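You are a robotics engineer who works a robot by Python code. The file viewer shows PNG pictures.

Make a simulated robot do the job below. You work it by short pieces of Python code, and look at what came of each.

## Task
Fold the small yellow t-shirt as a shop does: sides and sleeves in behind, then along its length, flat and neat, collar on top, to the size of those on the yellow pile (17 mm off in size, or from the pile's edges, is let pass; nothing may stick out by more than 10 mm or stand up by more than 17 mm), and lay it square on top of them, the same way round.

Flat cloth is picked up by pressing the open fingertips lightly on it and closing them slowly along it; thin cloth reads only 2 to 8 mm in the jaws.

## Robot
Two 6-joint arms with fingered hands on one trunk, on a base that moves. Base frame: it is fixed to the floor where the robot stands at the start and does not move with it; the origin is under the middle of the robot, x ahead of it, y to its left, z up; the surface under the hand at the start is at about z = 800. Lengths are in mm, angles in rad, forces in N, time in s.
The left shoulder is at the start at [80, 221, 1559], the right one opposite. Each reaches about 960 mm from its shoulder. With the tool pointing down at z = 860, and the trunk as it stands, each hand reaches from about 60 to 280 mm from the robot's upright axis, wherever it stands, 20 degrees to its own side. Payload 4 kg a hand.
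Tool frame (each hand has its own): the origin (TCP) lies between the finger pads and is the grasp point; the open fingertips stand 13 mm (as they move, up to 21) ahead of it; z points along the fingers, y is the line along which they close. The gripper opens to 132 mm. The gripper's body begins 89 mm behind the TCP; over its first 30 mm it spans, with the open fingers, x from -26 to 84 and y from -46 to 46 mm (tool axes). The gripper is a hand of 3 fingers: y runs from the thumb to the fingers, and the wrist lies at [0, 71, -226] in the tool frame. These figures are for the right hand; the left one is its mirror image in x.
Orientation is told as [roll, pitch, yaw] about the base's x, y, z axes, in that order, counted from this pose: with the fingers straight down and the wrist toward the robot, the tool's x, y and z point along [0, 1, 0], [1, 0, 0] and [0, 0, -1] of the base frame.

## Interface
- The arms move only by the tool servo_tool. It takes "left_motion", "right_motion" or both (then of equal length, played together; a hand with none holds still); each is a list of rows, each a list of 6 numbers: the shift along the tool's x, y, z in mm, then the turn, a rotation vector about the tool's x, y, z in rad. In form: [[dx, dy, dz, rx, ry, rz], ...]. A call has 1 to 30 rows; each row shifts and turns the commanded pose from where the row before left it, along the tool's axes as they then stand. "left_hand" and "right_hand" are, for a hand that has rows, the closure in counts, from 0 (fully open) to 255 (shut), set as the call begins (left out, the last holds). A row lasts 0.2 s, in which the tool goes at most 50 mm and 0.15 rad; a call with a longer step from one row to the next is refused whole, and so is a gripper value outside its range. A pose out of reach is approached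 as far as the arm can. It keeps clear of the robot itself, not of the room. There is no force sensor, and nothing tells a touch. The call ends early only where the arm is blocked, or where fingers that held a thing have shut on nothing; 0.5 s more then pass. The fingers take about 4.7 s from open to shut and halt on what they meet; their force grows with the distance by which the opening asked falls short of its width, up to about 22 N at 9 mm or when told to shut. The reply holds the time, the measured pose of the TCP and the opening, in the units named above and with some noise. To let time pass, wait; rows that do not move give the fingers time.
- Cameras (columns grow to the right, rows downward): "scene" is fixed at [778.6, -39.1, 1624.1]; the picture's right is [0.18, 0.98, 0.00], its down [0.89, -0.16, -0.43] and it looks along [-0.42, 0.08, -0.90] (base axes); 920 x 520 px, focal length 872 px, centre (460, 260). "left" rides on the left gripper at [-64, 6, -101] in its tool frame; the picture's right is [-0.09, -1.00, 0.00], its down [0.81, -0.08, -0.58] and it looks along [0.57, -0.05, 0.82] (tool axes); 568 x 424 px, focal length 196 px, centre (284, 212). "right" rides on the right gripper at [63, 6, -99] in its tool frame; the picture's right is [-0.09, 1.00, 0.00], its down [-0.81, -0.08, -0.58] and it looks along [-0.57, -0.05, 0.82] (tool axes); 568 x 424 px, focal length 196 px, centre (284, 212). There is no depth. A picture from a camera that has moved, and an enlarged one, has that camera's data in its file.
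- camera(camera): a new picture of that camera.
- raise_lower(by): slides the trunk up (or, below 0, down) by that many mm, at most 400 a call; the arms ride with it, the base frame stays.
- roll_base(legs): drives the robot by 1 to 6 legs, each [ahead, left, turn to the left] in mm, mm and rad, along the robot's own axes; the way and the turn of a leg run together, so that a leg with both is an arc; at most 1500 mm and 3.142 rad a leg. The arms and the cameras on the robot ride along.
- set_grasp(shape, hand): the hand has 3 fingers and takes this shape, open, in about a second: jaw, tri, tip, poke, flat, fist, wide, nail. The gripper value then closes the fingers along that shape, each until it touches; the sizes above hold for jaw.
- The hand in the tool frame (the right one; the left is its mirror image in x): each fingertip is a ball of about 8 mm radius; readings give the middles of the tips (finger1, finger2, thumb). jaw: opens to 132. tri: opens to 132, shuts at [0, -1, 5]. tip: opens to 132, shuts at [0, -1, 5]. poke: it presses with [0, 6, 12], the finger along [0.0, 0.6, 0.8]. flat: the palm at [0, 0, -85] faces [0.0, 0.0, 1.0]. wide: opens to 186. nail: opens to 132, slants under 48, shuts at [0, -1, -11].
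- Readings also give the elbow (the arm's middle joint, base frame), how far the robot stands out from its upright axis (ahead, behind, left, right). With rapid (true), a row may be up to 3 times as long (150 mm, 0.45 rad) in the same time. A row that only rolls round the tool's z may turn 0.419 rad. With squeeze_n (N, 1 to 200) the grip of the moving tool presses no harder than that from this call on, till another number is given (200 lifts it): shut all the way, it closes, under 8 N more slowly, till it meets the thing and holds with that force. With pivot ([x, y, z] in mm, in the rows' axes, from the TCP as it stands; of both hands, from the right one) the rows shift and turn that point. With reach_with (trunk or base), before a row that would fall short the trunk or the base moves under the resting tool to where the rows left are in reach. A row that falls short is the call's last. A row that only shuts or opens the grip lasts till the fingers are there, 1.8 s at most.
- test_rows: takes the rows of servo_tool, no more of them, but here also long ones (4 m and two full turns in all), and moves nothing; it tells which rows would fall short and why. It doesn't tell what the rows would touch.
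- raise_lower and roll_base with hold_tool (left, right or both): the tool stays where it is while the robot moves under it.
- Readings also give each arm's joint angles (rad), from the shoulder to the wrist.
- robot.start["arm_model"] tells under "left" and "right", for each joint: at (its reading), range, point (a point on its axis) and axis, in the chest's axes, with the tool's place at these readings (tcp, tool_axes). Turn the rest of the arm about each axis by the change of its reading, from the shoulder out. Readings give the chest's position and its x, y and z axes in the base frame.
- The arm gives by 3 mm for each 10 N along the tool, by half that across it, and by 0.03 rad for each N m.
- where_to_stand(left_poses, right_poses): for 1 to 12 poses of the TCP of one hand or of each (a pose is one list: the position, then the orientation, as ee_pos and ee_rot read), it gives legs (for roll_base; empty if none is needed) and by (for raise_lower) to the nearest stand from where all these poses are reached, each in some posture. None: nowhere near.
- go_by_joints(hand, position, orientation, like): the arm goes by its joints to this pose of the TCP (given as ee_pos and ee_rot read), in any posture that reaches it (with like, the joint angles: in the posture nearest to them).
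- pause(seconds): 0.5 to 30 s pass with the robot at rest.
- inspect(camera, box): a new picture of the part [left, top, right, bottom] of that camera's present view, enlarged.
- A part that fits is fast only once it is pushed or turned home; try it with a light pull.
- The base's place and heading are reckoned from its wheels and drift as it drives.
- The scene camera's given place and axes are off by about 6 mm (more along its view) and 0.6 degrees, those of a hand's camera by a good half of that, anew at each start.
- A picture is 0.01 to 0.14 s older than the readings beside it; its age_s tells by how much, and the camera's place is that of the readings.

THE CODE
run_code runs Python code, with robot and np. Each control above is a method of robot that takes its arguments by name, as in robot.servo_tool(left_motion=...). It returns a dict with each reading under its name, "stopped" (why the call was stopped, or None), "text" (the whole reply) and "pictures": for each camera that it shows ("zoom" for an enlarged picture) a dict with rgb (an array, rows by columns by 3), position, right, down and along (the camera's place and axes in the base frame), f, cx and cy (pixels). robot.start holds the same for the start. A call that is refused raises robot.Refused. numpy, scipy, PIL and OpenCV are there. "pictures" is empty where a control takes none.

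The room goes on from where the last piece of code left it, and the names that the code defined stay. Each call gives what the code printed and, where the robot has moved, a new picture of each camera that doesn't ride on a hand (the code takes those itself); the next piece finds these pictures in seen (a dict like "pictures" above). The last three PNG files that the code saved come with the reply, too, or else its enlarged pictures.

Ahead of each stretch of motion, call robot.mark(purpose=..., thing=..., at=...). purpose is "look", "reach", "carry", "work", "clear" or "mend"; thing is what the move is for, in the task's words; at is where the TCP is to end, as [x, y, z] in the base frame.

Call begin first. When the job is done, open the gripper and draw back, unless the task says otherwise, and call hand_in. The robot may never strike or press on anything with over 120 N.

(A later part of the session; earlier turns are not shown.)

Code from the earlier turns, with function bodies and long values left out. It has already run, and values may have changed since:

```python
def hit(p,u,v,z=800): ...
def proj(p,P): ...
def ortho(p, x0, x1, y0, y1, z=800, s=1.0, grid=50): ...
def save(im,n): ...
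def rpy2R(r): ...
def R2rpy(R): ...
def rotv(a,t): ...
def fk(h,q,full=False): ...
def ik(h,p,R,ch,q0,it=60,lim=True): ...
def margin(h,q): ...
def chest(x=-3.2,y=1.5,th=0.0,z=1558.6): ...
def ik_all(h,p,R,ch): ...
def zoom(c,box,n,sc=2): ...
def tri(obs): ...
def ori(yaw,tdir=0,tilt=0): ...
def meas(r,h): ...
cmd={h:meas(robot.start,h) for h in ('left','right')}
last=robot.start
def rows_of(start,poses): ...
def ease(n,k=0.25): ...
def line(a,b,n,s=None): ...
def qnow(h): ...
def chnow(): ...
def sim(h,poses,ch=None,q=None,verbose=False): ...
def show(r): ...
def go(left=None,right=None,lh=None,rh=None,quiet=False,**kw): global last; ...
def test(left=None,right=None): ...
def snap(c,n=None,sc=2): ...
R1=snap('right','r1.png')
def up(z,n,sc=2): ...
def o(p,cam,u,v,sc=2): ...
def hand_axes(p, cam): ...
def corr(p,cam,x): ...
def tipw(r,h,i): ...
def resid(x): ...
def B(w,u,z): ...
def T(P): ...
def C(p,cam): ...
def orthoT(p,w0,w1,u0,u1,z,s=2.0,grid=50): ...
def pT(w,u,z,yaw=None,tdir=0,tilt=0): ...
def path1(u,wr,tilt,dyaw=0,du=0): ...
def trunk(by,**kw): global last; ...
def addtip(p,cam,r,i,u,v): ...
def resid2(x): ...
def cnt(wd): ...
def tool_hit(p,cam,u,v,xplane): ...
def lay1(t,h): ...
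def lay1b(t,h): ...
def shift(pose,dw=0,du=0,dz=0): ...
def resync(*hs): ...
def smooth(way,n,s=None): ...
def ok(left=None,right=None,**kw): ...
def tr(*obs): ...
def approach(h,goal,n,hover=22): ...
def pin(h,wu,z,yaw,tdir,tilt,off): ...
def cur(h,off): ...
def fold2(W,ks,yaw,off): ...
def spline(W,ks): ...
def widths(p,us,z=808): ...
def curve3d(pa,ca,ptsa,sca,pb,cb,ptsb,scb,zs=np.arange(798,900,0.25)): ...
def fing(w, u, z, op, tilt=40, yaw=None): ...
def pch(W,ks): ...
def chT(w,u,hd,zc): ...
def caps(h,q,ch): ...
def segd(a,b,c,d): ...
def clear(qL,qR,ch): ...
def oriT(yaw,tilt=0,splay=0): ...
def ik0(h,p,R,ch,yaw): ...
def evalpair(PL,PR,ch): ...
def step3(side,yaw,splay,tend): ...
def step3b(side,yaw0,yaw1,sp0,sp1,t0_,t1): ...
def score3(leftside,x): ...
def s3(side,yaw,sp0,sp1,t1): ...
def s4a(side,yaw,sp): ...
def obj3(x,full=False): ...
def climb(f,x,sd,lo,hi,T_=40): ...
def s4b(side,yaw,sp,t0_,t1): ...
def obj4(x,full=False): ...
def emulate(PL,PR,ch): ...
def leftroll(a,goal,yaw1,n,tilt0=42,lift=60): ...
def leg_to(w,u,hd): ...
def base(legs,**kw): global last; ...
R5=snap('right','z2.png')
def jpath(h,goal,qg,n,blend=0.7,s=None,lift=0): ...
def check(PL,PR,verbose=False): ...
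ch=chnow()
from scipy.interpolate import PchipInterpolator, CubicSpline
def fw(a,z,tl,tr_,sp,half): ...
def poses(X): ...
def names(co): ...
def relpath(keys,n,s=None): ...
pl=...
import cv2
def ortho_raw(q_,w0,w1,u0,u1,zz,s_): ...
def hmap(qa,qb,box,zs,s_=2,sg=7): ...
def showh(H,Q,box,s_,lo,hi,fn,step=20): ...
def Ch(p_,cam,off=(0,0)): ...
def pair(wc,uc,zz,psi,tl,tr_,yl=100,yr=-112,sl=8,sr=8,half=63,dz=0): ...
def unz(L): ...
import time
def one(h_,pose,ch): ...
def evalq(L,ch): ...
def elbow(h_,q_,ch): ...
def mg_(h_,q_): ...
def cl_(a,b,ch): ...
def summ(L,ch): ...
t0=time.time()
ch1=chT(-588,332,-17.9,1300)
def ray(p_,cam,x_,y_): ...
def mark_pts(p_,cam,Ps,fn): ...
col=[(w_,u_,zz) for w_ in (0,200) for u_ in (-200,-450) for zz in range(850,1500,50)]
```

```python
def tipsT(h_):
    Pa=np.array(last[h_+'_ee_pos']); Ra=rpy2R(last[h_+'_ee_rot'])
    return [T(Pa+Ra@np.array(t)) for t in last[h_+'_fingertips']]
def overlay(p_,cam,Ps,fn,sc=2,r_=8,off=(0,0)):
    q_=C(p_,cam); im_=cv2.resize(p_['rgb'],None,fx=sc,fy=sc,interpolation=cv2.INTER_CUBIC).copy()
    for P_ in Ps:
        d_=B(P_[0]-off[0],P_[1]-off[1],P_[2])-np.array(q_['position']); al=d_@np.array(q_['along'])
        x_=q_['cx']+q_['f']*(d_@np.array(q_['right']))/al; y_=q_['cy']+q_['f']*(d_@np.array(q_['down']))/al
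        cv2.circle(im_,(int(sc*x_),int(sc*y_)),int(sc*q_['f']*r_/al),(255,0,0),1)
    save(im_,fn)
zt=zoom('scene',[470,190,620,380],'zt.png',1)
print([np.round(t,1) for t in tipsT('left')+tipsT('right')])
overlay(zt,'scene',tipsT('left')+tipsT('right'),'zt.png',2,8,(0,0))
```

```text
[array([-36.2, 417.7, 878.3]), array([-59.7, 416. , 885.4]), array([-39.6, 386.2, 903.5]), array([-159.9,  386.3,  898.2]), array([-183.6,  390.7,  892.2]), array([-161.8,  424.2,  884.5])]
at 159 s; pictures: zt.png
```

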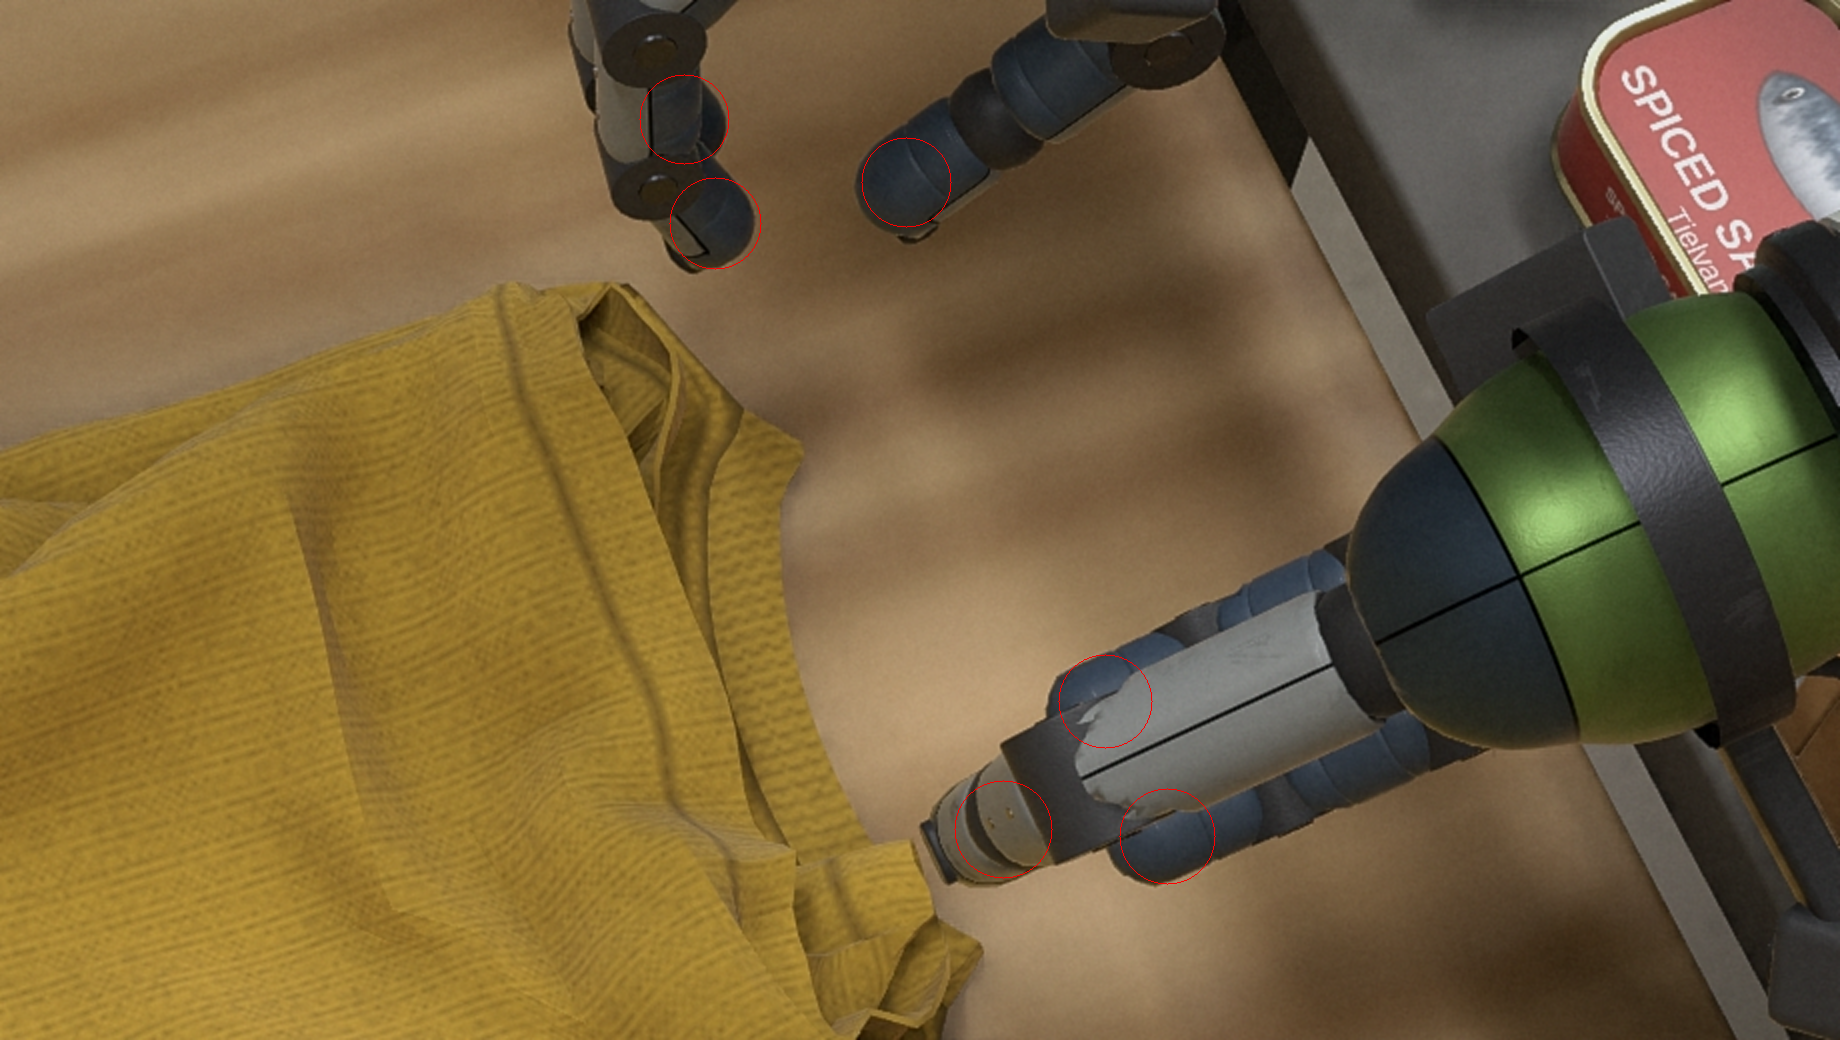

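```python
def keypath(K,n,s=None):
    K=np.array(K,float); d_=np.r_[0,np.cumsum(np.linalg.norm(np.diff(K[:,:3],axis=0),axis=1))]
    f_=PchipInterpolator(d_/d_[-1],K)
    return f_(ease(n) if s is None else s)
def mk(X_): return [(B(x[0],x[1],x[2]),oriT(x[3],x[4],x[5])) for x in X_]
aL=T(cmd['left'][0]); aR=T(cmd['right'][0])
KLk=[[*aL,102,36,-10],[-45,350,905,101.5,24,-10],[-49,270,898,100,6,-9.5],[-52.3,203,866,99,-7,-9],[-52.6,193,841,99,-8,-9],[-52.2,189.2,817.6,99,-8,-9]]
KRk=[[*aR,-105,21,10],[-172,356,907,-105,15,10],[-177,283,904,-106,5,9],[-182.5,218,870,-107,-3,8],[-183.5,206,842,-107,-4,8],[-184.2,201.4,818.4,-107,-4,8]]
rows_t=np.array([0,4,7,11,14.5,19.0]); 
def timed(K,tk,n):
    K=np.array(K,float); f_=PchipInterpolator(np.r_[-1,tk,tk[-1]+1],np.vstack([K[0],K,K[-1]])); return f_(np.arange(1,n+1))
XL=timed(KLk,rows_t,19); XR=timed(KRk,rows_t,19)
print(np.round(np.c_[XL,XR],1))
PL=mk(XL); PR=mk(XR)
check(PL,PR,True); print(ok(PL,PR))
def tips_of(h_,pose,wd):
    sx=1 if h_=='right' else -1
    return [np.round(T(pose[0]+pose[1]@np.array(t)),1) for t in ([12*sx,wd/2+8,5],[-12*sx,wd/2+8,5],[0,-wd/2-8,4])]
print(tips_of('left',PL[-1],40),tips_of('right',PR[-1],40))
```

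```text
[[ -43.4  400.5  897.4  102.    34.9  -10.  -168.8  403.4  896.  -105.    20.5   10. ]
 [ -43.8  387.1  900.5  101.9   32.   -10.  -169.7  390.8  900.5 -105.    19.1   10. ]
 [ -44.3  369.2  903.6  101.7   28.2  -10.  -170.8  373.9  905.  -105.    17.1   10. ]
 [ -45.   350.   905.   101.5   24.   -10.  -172.   356.   907.  -105.    15.    10. ]
 [ -46.1  325.6  904.   101.1   18.5   -9.9 -173.5  333.8  906.6 -105.2   12.     9.8]
 [ -47.7  295.9  901.4  100.5   11.7   -9.7 -175.3  306.8  905.5 -105.6    8.2    9.4]
 [ -49.   270.   898.   100.     6.    -9.5 -177.   283.   904.  -106.     5.     9. ]
 [ -50.1  248.7  892.4   99.7    1.7   -9.3 -178.6  262.8  899.3 -106.3    2.4    8.7]
 [ -51.1  228.5  884.    99.3   -2.4   -9.2 -180.3  243.5  890.3 -106.6   -0.     8.4]
 [ -51.9  212.3  874.6   99.1   -5.5   -9.1 -181.7  227.6  879.6 -106.9   -1.9    8.1]
 [ -52.3  203.   866.    99.    -7.    -9.  -182.5  218.   870.  -107.    -3.     8. ]
 [ -52.4  198.8  858.4   99.    -7.5   -9.  -182.9  213.1  861.6 -107.    -3.4    8. ]
 [ -52.5  195.8  851.    99.    -7.8   -9.  -183.2  209.5  853.1 -107.    -3.8    8. ]
 [ -52.6  193.7  844.1   99.    -8.    -9.  -183.4  206.9  845.4 -107.    -4.     8. ]
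 [ -52.6  192.3  837.8   99.    -8.    -9.  -183.6  205.2  838.7 -107.    -4.     8. ]
 [ -52.5  191.1  830.9   99.    -8.    -9.  -183.8  203.7  831.6 -107.    -4.     8. ]
 [ -52.4  190.1  824.4   99.    -8.    -9.  -184.   202.5  825.1 -107.    -4.     8. ]
 [ -52.3  189.4  819.5   99.    -8.    -9.  -184.1  201.7  820.3 -107.    -4.     8. ]
 [ -52.2  189.2  817.6   99.    -8.    -9.  -184.2  201.4  818.4 -107.    -4.     8. ]]
clear [18, 22, 27, 32, 34, 30, 28, 27, 27, 27, 27, 28, 29, 29, 30, 30, 30, 30, 31] margin 0.26 step 0.14 bad []
True
[array([-45.6, 219.3, 815.7]), array([-69. , 215.1, 818.8]), array([-48.5, 162.5, 809.2])] [array([-180.2,  171.5,  811.8]), array([-203. ,  178.7,  809.1]), array([-175.5,  228.3,  817.5])]
at 159 s; pictures: scene
```

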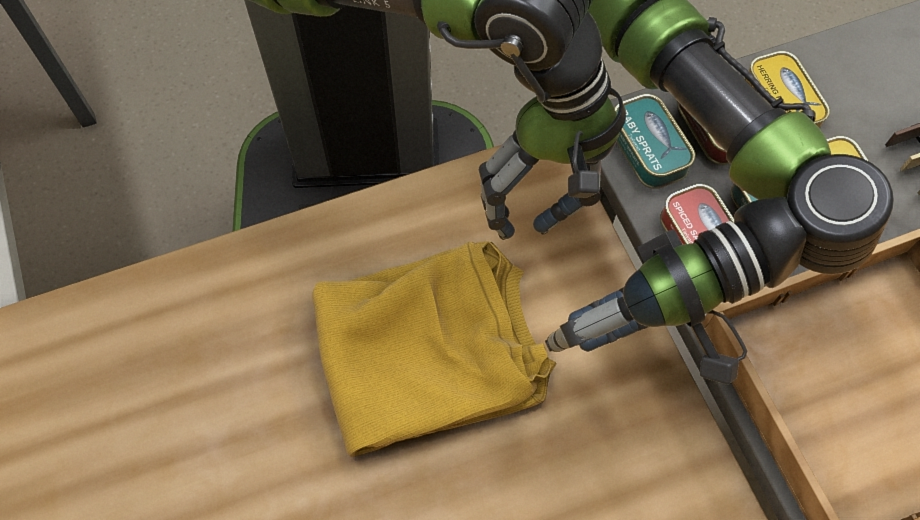

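```python
KLk=[[*aL,102,36,-10],[-45,350,905,101.5,24,-10],[-49,270,898,100,6,-9.5],[-52.3,203,866,99,-7,-8.5],[-52.6,193,841,99,-8,-8],[-52.2,189.2,818.2,99,-8,-8]]
KRk=[[*aR,-105,21,10],[-172,356,907,-105,15,10],[-177,283,904,-106,5,8],[-182.5,218,870,-107,-3,6.5],[-183.5,206,842,-107,-4,6],[-184.0,201.4,818.7,-107,-4,6]]
PL=mk(timed(KLk,rows_t,19)); PR=mk(timed(KRk,rows_t,19))
check(PL,PR,True)
print(tips_of('left',PL[-1],40),tips_of('right',PR[-1],40))
if ok(PL,PR):
    robot.mark(purpose='reach',thing='small yellow t-shirt: folded edge of the packet',at=[float(x) for x in PL[-1][0]])
    r=go(PL,PR,lh=cnt(40),rh=cnt(40))
    print([np.round(t,1) for t in tipsT('left')+tipsT('right')])
    z=zoom('scene',[240,190,580,480],'z.png',1)
    pl=snap('left','l.png'); pr=snap('right','r.png')
```

```text
clear [18, 22, 27, 32, 33, 29, 27, 25, 24, 24, 24, 24, 24, 24, 24, 25, 25, 25, 25] margin 0.26 step 0.14 bad []
[array([-45.5, 219.3, 816.4]), array([-69. , 215.1, 819.1]), array([-48.4, 162.4, 809.8])] [array([-180.2,  171.5,  812. ]), array([-203. ,  178.7,  810.1]), array([-175.4,  228.3,  817.5])]
left pos [558.1 -88.5 819.9] err [ 0.17 -2.64  1.7 ] rot err [0.004, -0.007, 0.001] w 39.4 q [-0.31  0.34  1.29  0.45 -1.31  2.35]
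right pos [426.5 -98.2 819.8] err [ 0.44 -1.01  1.1 ] rot err [0.003, -0.001, -0.002] w 41.0 q [-0.37 -0.08  1.76  0.73 -1.34  1.86]
t 163.2 stopped None chest [5.9, -42.0, 1413.1] base [4.9, -39.9, -0.134]
[array([-46.1, 217. , 817.5]), array([-69.5, 213.3, 820.7]), array([-48.2, 158.3, 811.8]), array([-180.4,  170.2,  813.2]), array([-202.9,  176.8,  810.2]), array([-176. ,  228.2,  818.1])]
at 163 s; pictures: scene, z.png, l.png, r.png
```

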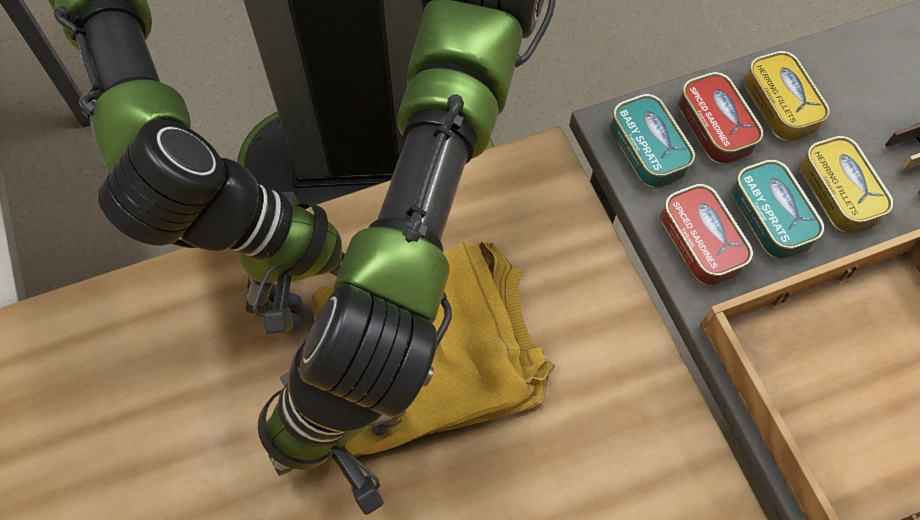

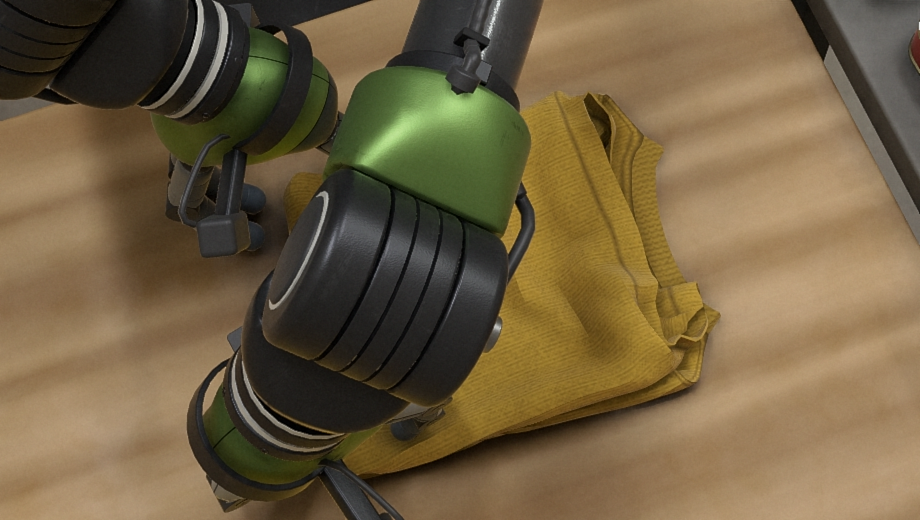

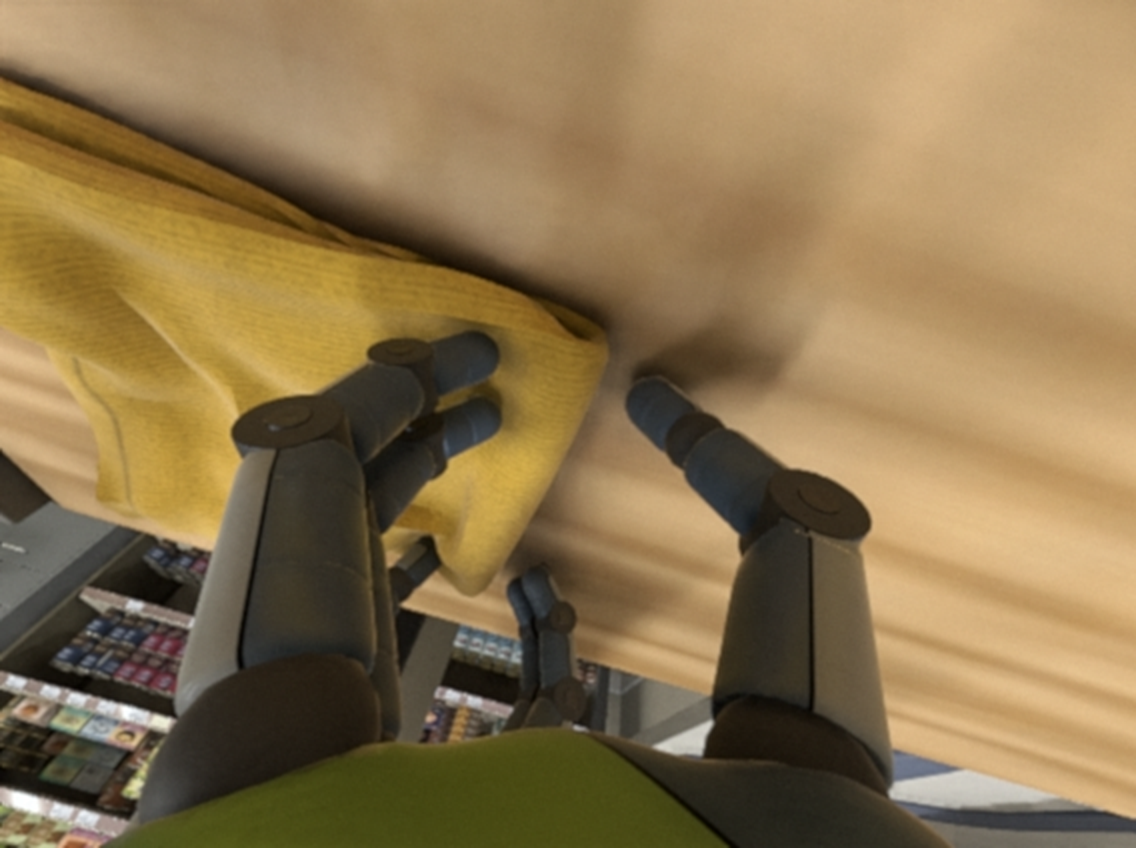

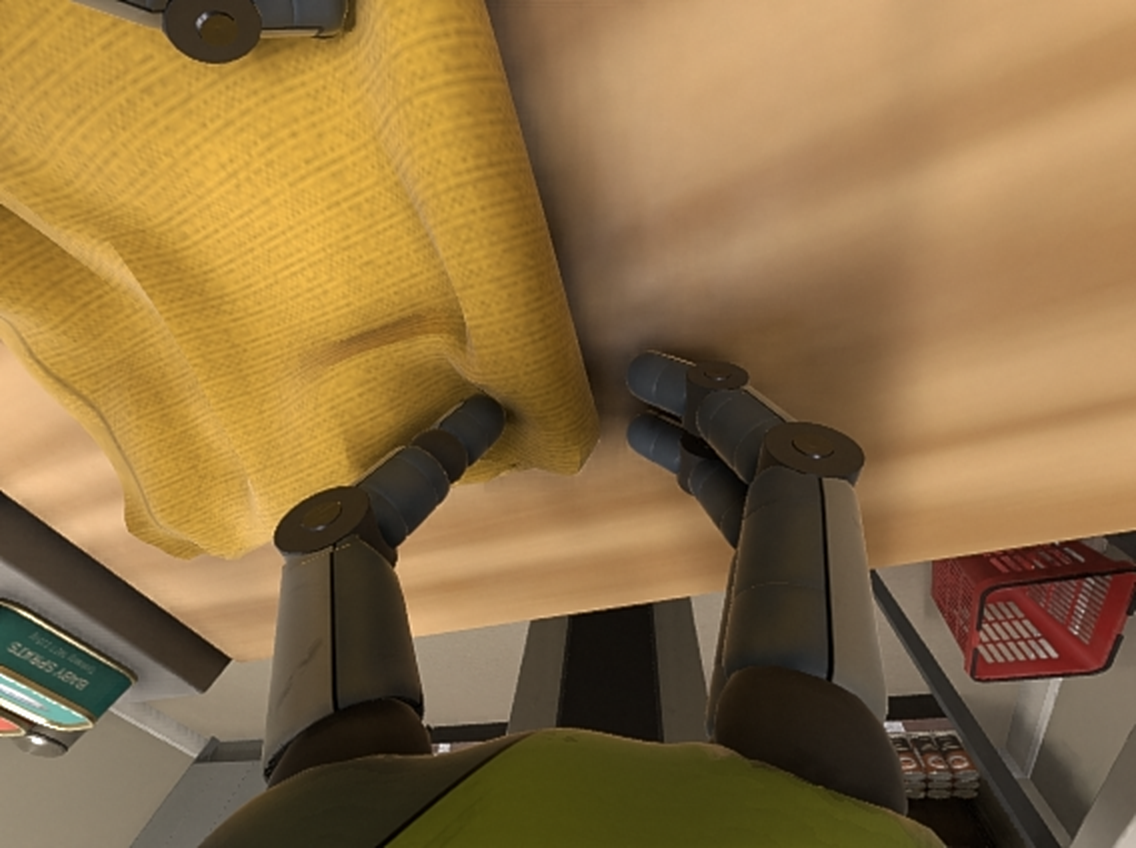

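```python
aL=T(cmd['left'][0]); aR=T(cmd['right'][0])
fr=np.array([0.17,0.35,0.53,0.71,0.88,1,1,1,1])
PL=[(B(aL[0]-0.156*15*t,aL[1]+0.988*15*t+1.0*min(1,3*t),aL[2]+0.7*min(1,3*t)+1.5*t),cmd['left'][1]) for t in fr]
PR=[(B(aR[0]+0.29*15*t,aR[1]+0.956*15*t,aR[2]+0.3*min(1,3*t)+0.5*t),cmd['right'][1]) for t in fr]
check(PL,PR,True)
if ok(PL,PR):
    robot.mark(purpose='reach',thing='small yellow t-shirt: pinch the folded edge',at=[float(x) for x in PL[-1][0]])
    r=go(PL,PR,lh=255,rh=255,squeeze_n=15)
    print(last['left_fingertips'],last['right_fingertips'])
    print([np.round(t,1) for t in tipsT('left')+tipsT('right')])
    zb=zoom('left',[170,110,400,320],'zb.png',2)
    zc=zoom('right',[150,20,430,280],'zc.png',2)
```

```text
clear [25, 24, 23, 22, 21, 20, 20, 20, 20] margin 0.66 step 0.01 bad []
left pos [553.1 -73.9 822.6] err [ 0.27 -3.19  2.2 ] rot err [0.004, -0.007, 0.001] w 1.0 q [-0.28  0.31  1.34  0.46 -1.34  2.34]
right pos [428.9 -83.9 821.6] err [ 1.1  -1.59  2.1 ] rot err [0.002, -0.003, -0.002] w 2.2 q [-0.41 -0.07  1.75  0.72 -1.32  1.89]
t 165.6 stopped None chest [5.5, -42.3, 1413.0] base [4.9, -39.9, -0.134]
[[-12.3, 11.6, 5.2], [11.7, 10.7, 6.4], [0.5, -9.3, 4.0]] [[12.4, 4.9, 5.9], [-12.1, 5.0, 5.8], [-0.5, -18.3, 4.4]]
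[array([-45.3, 216. , 818. ]), array([-68.8, 211.1, 819.3]), array([-54.4, 193.2, 817.2]), array([-167.9,  206. ,  816.3]), array([-191.2,  213.3,  814.4]), array([-173.5,  231.8,  819. ])]
at 166 s; pictures: scene, zb.png, zc.png
```

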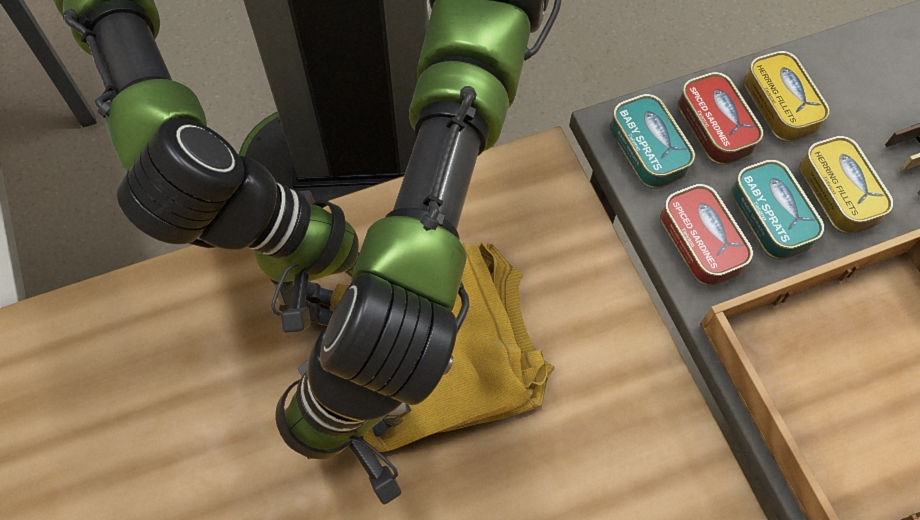

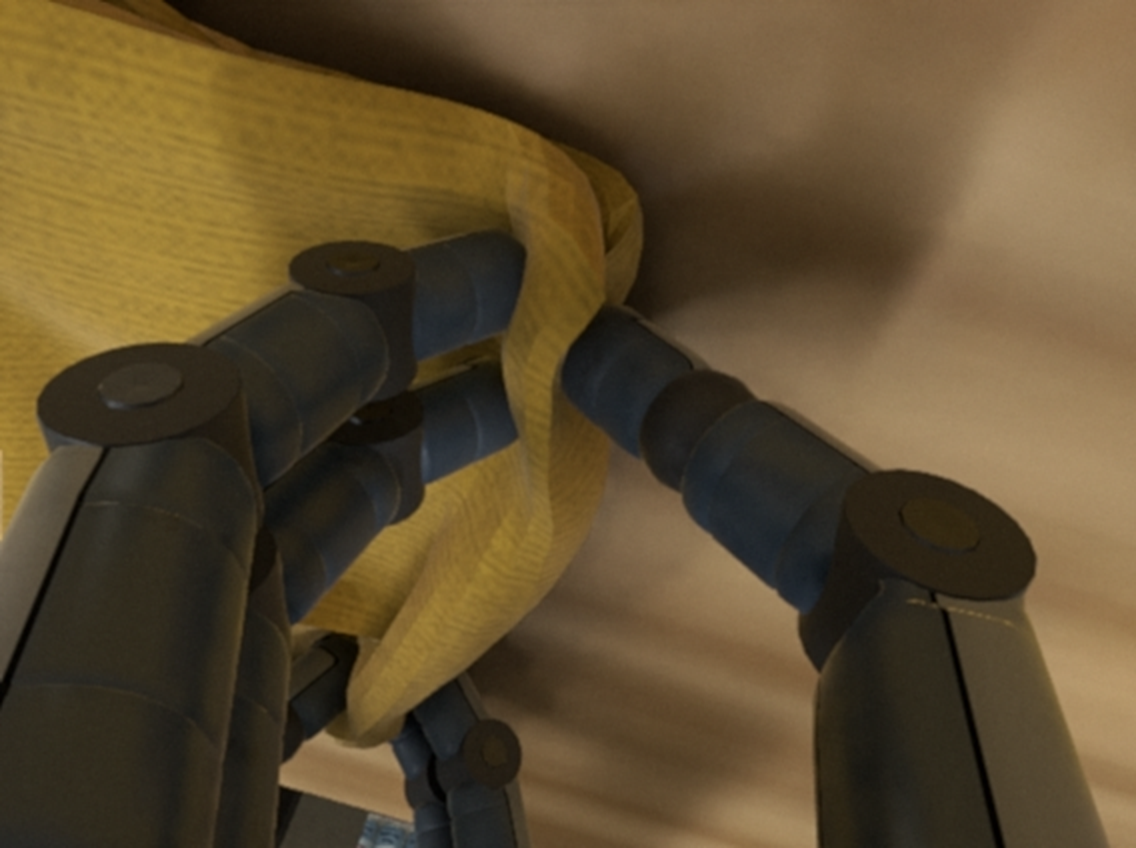

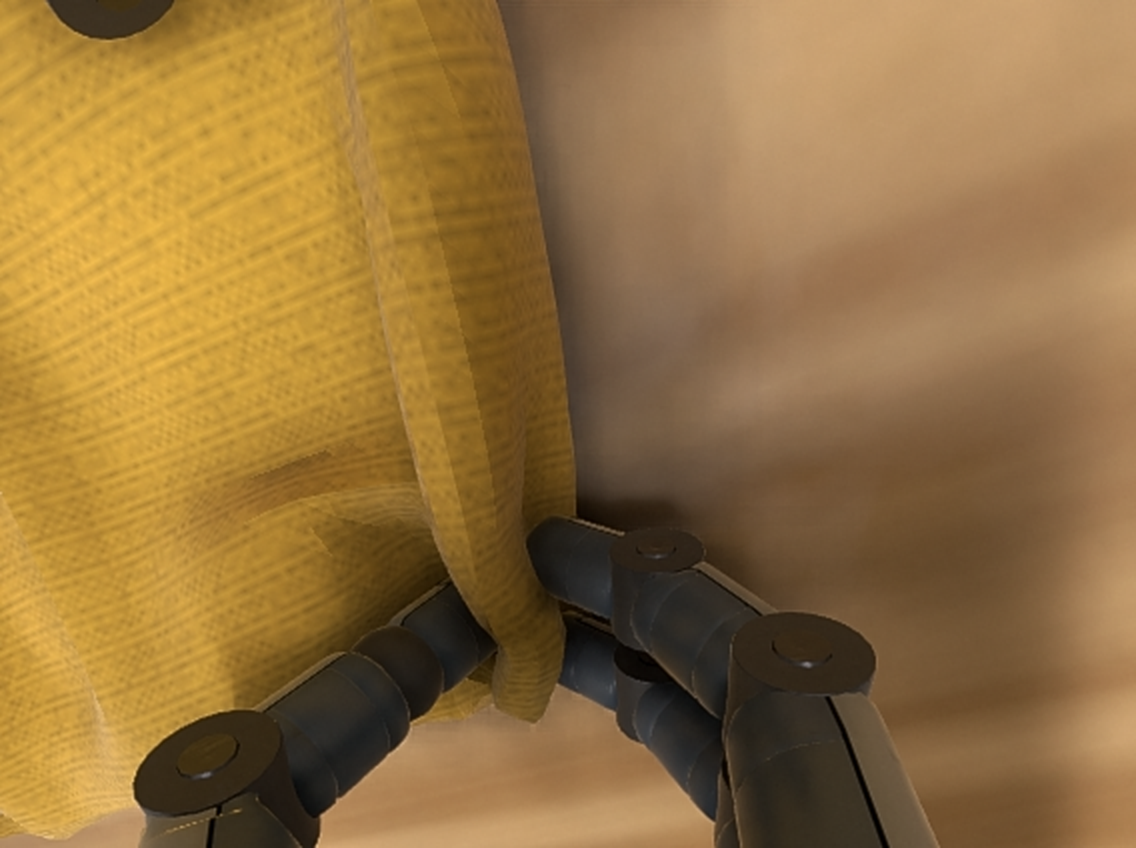

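```python
aL=T(cmd['left'][0]); aR=T(cmd['right'][0])
fr=ease(6)
PL=[(B(aL[0],aL[1]+4*t,aL[2]+52*t),oriT(99,-8+1*t,-8)) for t in fr]
PR=[(B(aR[0],aR[1]+3*t,aR[2]+53*t),oriT(-107,-4,6)) for t in fr]
check(PL,PR,True)
if ok(PL,PR):
    robot.mark(purpose='carry',thing='small yellow t-shirt: lift the packet by its folded edge',at=[float(x) for x in B(-54,215,1070)])
    r=go(PL,PR)
    print(last['left_fingertips'],last['right_fingertips'])
    z=zoom('scene',[240,190,580,480],'z.png',1)
    zb=zoom('left',[60,0,400,320],'zb.png',2)
    zc=zoom('right',[100,0,430,300],'zc.png',2)
```

```text
clear [20, 20, 20, 20, 20, 20] margin 0.52 step 0.03 bad []
left pos [552.5 -68.7 872.2] err [ 0.38 -1.93 -0.2 ] rot err [0.002, 0.001, 0.002] w 0.8 q [-0.27  0.3   1.49  0.47 -1.48  2.39]
right pos [428.2 -79.6 871.8] err [ 0.93 -0.24 -0.7 ] rot err [-0.001, 0.001, -0.002] w 3.2 q [-0.42 -0.05  1.89  0.69 -1.42  2.  ]
t 172.3 stopped None chest [6.8, -41.9, 1412.9] base [4.9, -39.9, -0.134]
[[-12.3, 11.6, 5.2], [11.7, 10.7, 6.4], [-0.4, -8.0, 3.7]] [[11.3, 4.4, 5.9], [-12.5, 3.7, 5.5], [0.5, -16.2, 3.4]]
at 172 s; pictures: scene, z.png, zb.png, zc.png
```

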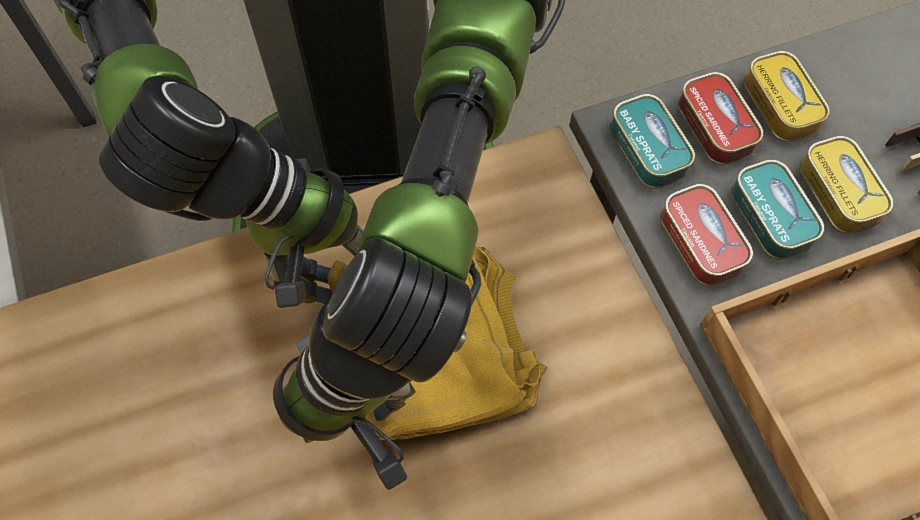

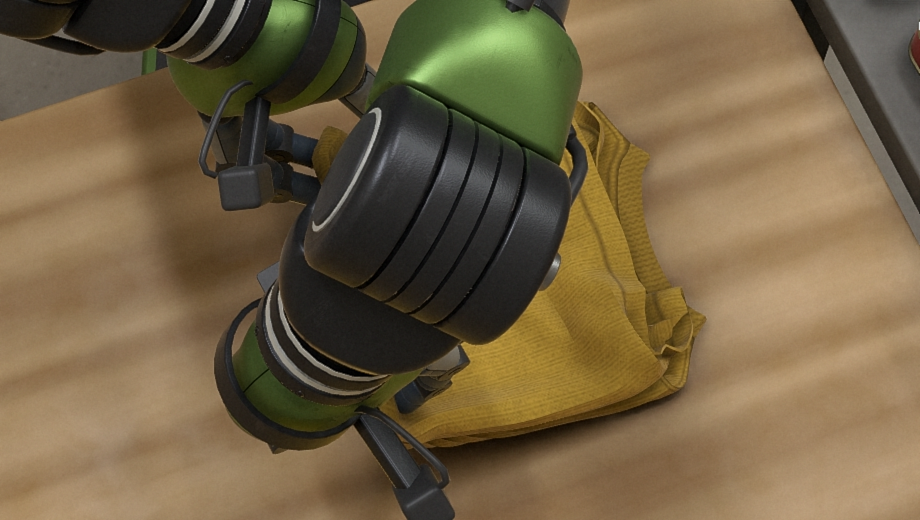

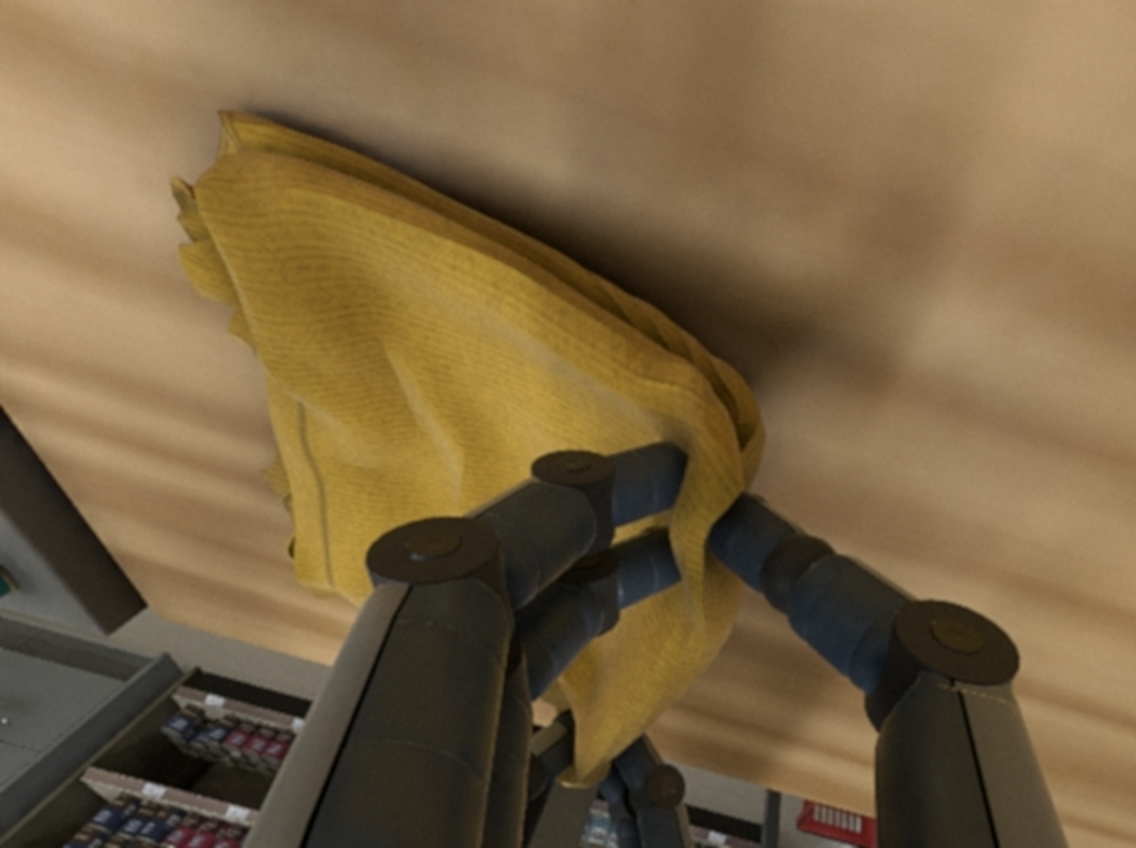

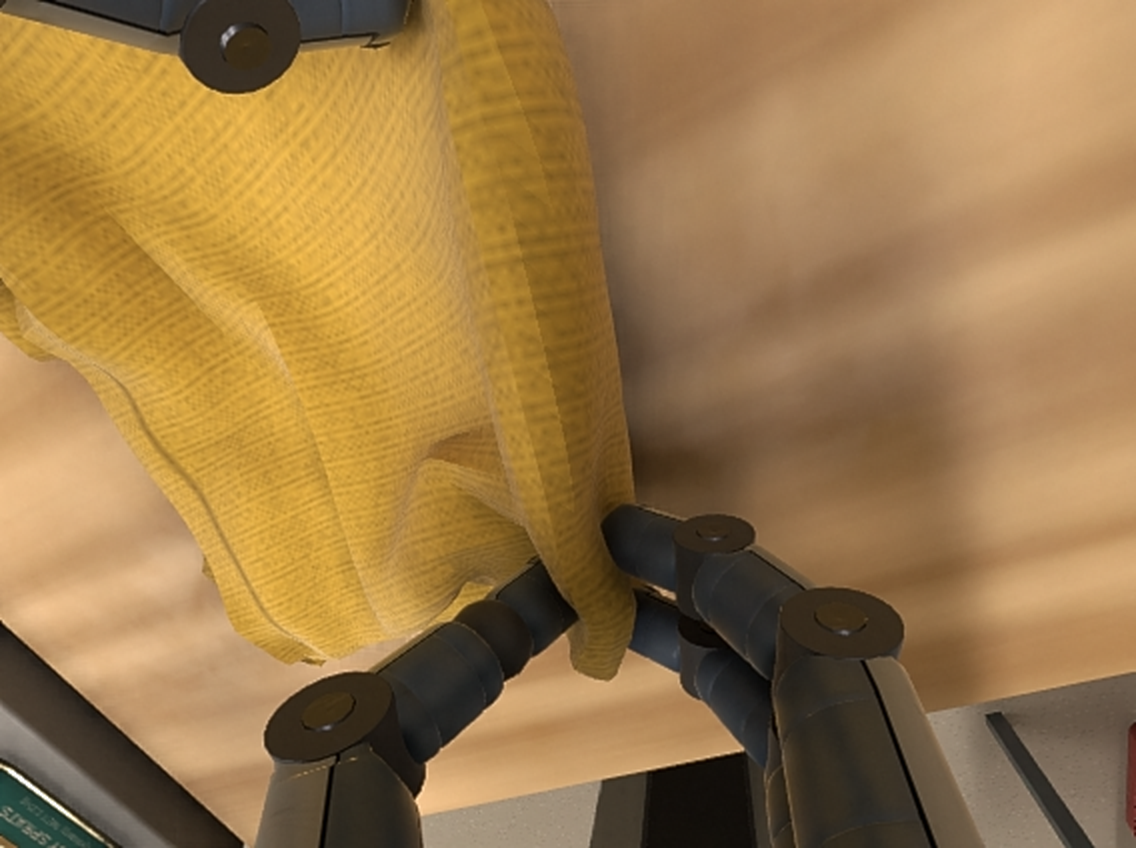

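```python
ch2=chT(-562,218,-51,1300)
for yl in (100,103):
  for yr in (-104,-108,-112):
    for sl,sr in ((8,6),(8,8)):
        L=[pair(70,-420,1070,0,50,45,yl,yr,sl,sr),pair(70,-320,1000,0,46,42,yl,yr,sl,sr),pair(70,-205,882,0,42,40,yl,yr,sl,sr),pair(70,-165,890,0,42,40,yl,yr,sl,sr)]
        print(yl,yr,sl,sr,summ(L,ch2))
# ride-along pose after the base move
def ride(wc,uc,psi,b0,b1):
    a_=np.radians(b1[2]-b0[2]); d_=np.array([wc-b0[0],uc-b0[1]])
    return b1[0]+d_[0]*np.cos(a_)-d_[1]*np.sin(a_), b1[1]+d_[0]*np.sin(a_)+d_[1]*np.cos(a_), psi+b1[2]-b0[2]
print(ride(-117,214,-4.4,(-588,332,-17.9),(-562,218,-51)))
ch3=chT(-562,218,-51,1413)
w1,u1,ps1=ride(-117,214,-4.4,(-588,332,-17.9),(-562,218,-51))
for tl in (0,8,16):
    print('lift',tl,summ([pair(-117,214,zz,-4.4,tl*t,tl*t,103.4,-103,8,6,62.7) for zz,t in ((875,0),(970,0.4),(1065,1))],chT(-588,332,-17.9,1413)))
for ex in (0.7,1,1.5):
    L=[pair(w1+(70-w1)*t,u1+(-420-u1)*t,1065+118*t**1.5,ps1*(1-t**ex),50*t**ex,45*t**ex,103.4-2*t,-103-7*t,8,6+2*t,62.7) for t in np.linspace(0,1,12)]
    print(ex,summ(L,ch3))
```

```text
100 -104 8 6 None
100 -104 8 8 {'eL': 0.58, 'eR': 0.39, 'mg': 0.35, 'cl': 25, 'ez': 983}
100 -108 8 6 {'eL': 0.58, 'eR': 0.31, 'mg': 0.27, 'cl': 25, 'ez': 983}
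100 -108 8 8 {'eL': 0.58, 'eR': 0.49, 'mg': 0.42, 'cl': 27, 'ez': 983}
100 -112 8 6 {'eL': 0.58, 'eR': 0.45, 'mg': 0.42, 'cl': 28, 'ez': 983}
100 -112 8 8 {'eL': 0.58, 'eR': 0.57, 'mg': 0.45, 'cl': 30, 'ez': 983}
103 -104 8 6 None
103 -104 8 8 {'eL': 0.62, 'eR': 0.39, 'mg': 0.35, 'cl': 25, 'ez': 981}
103 -108 8 6 {'eL': 0.62, 'eR': 0.31, 'mg': 0.27, 'cl': 25, 'ez': 981}
103 -108 8 8 {'eL': 0.62, 'eR': 0.49, 'mg': 0.42, 'cl': 28, 'ez': 981}
103 -112 8 6 {'eL': 0.62, 'eR': 0.45, 'mg': 0.42, 'cl': 28, 'ez': 981}
103 -112 8 8 {'eL': 0.62, 'eR': 0.57, 'mg': 0.45, 'cl': 31, 'ez': 981}
(np.float64(-231.874515871476), np.float64(-138.06483219900787), -37.5)
lift 0 {'eL': 1.56, 'eR': 1.92, 'mg': 0.09, 'cl': 21, 'ez': 1033}
lift 8 {'eL': 1.56, 'eR': 1.92, 'mg': 0.02, 'cl': 21, 'ez': 1033}
lift 16 None
0.7 None
1 {'eL': 0.6, 'eR': 0.53, 'mg': -0.01, 'cl': 21, 'ez': 1049}
1.5 {'eL': 0.6, 'eR': 0.53, 'mg': 0.06, 'cl': 21, 'ez': 1049}
at 172 s; pictures: none, as the robot has not moved
```

```python
out=[]
for z0 in (1050,1062):
  for ep in (1,1.5,2.2):
    for et in (1.2,1.8,2.5):
      for ez in (1.7,2.3):
        L=[pair(w1+(70-w1)*t,u1+(-420-u1)*t,z0+(1183-z0)*t**ez,ps1*(1-t**ep),50*t**et,45*t**et,103.4-2*t,-103-7*t,8,6+2*t,62.7) for t in np.linspace(0,1,14)]
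        o_=evalq(L,ch3)
        if o_:
            m_=[(mg_('left',a),mg_('right',b)) for a,b in o_]
            out.append((round(min(min(m) for m in m_),3),z0,ep,et,ez,np.round(np.min(m_,0),2),round(min(a[2] for a,b in o_),2),round(min(b[2] for a,b in o_),2)))
for o in sorted(out,key=lambda t:-t[0])[:12]: print(o)
```

```text
(0.13, 1050, 1.5, 2.5, 2.3, array([0.16, 0.13]), np.float64(0.6), np.float64(0.53))
(0.13, 1050, 2.2, 1.8, 1.7, array([0.16, 0.13]), np.float64(0.6), np.float64(0.53))
(0.13, 1050, 2.2, 1.8, 2.3, array([0.16, 0.13]), np.float64(0.6), np.float64(0.53))
(0.13, 1050, 2.2, 2.5, 1.7, array([0.16, 0.13]), np.float64(0.6), np.float64(0.53))
(0.13, 1050, 2.2, 2.5, 2.3, array([0.16, 0.13]), np.float64(0.6), np.float64(0.53))
(0.123, 1050, 2.2, 1.2, 2.3, array([0.16, 0.12]), np.float64(0.6), np.float64(0.53))
(0.122, 1050, 1.5, 1.8, 2.3, array([0.16, 0.12]), np.float64(0.6), np.float64(0.53))
(0.113, 1050, 1.5, 2.5, 1.7, array([0.16, 0.11]), np.float64(0.6), np.float64(0.53))
(0.103, 1050, 2.2, 1.2, 1.7, array([0.16, 0.1 ]), np.float64(0.6), np.float64(0.53))
(0.099, 1062, 1.5, 1.8, 2.3, array([0.14, 0.1 ]), np.float64(0.6), np.float64(0.53))
(0.099, 1062, 1.5, 2.5, 2.3, array([0.14, 0.1 ]), np.float64(0.6), np.float64(0.53))
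(0.099, 1062, 2.2, 1.8, 1.7, array([0.14, 0.1 ]), np.float64(0.6), np.float64(0.53))
at 172 s; pictures: none, as the robot has not moved
```

```python
aL=T(cmd['left'][0]); aR=T(cmd['right'][0])
fr=ease(15)
PL=[(B(aL[0],aL[1]+6*t,aL[2]+(1051-aL[2])*t),oriT(99,-7+7*t,-8)) for t in fr]
PR=[(B(aR[0],aR[1]+2*t,aR[2]+(1049-aR[2])*t),oriT(-107,-4+4*t,6)) for t in fr]
check(PL,PR,True)
if ok(PL,PR):
    robot.mark(purpose='carry',thing='small yellow t-shirt: lift the packet by its folded edge',at=[float(x) for x in PL[-1][0]])
    r=go(PL,PR)
    print(last['left_fingertips'],last['right_fingertips'])
    p=snap('scene','s.png'); pl=snap('left','l.png'); pr=snap('right','r.png')
```

```text
clear [20, 20, 20, 21, 21, 21, 21, 21, 22, 22, 22, 22, 22, 22, 22] margin 0.14 step 0.04 bad []
left pos [ 551.2  -62.1 1050.9] err [ 0.14 -1.24 -0.1 ] rot err [0.0, 0.002, -0.002] w 0.8 q [-0.21  0.41  1.86  0.61 -1.84  2.6 ]
right pos [ 428.6  -77.6 1048.6] err [ 1.69 -0.21 -0.4 ] rot err [0.005, 0.001, -0.003] w 3.2 q [-0.47  0.16  2.22  0.63 -1.86  2.34]
t 175.7 stopped None chest [7.3, -41.7, 1412.9] base [4.9, -39.9, -0.134]
[[-12.3, 10.9, 5.8], [11.7, 10.7, 6.4], [-0.4, -8.0, 3.7]] [[11.3, 4.4, 5.9], [-12.5, 3.7, 5.5], [0.5, -16.2, 3.4]]
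at 177 s; pictures: scene, s.png, l.png, r.png
```

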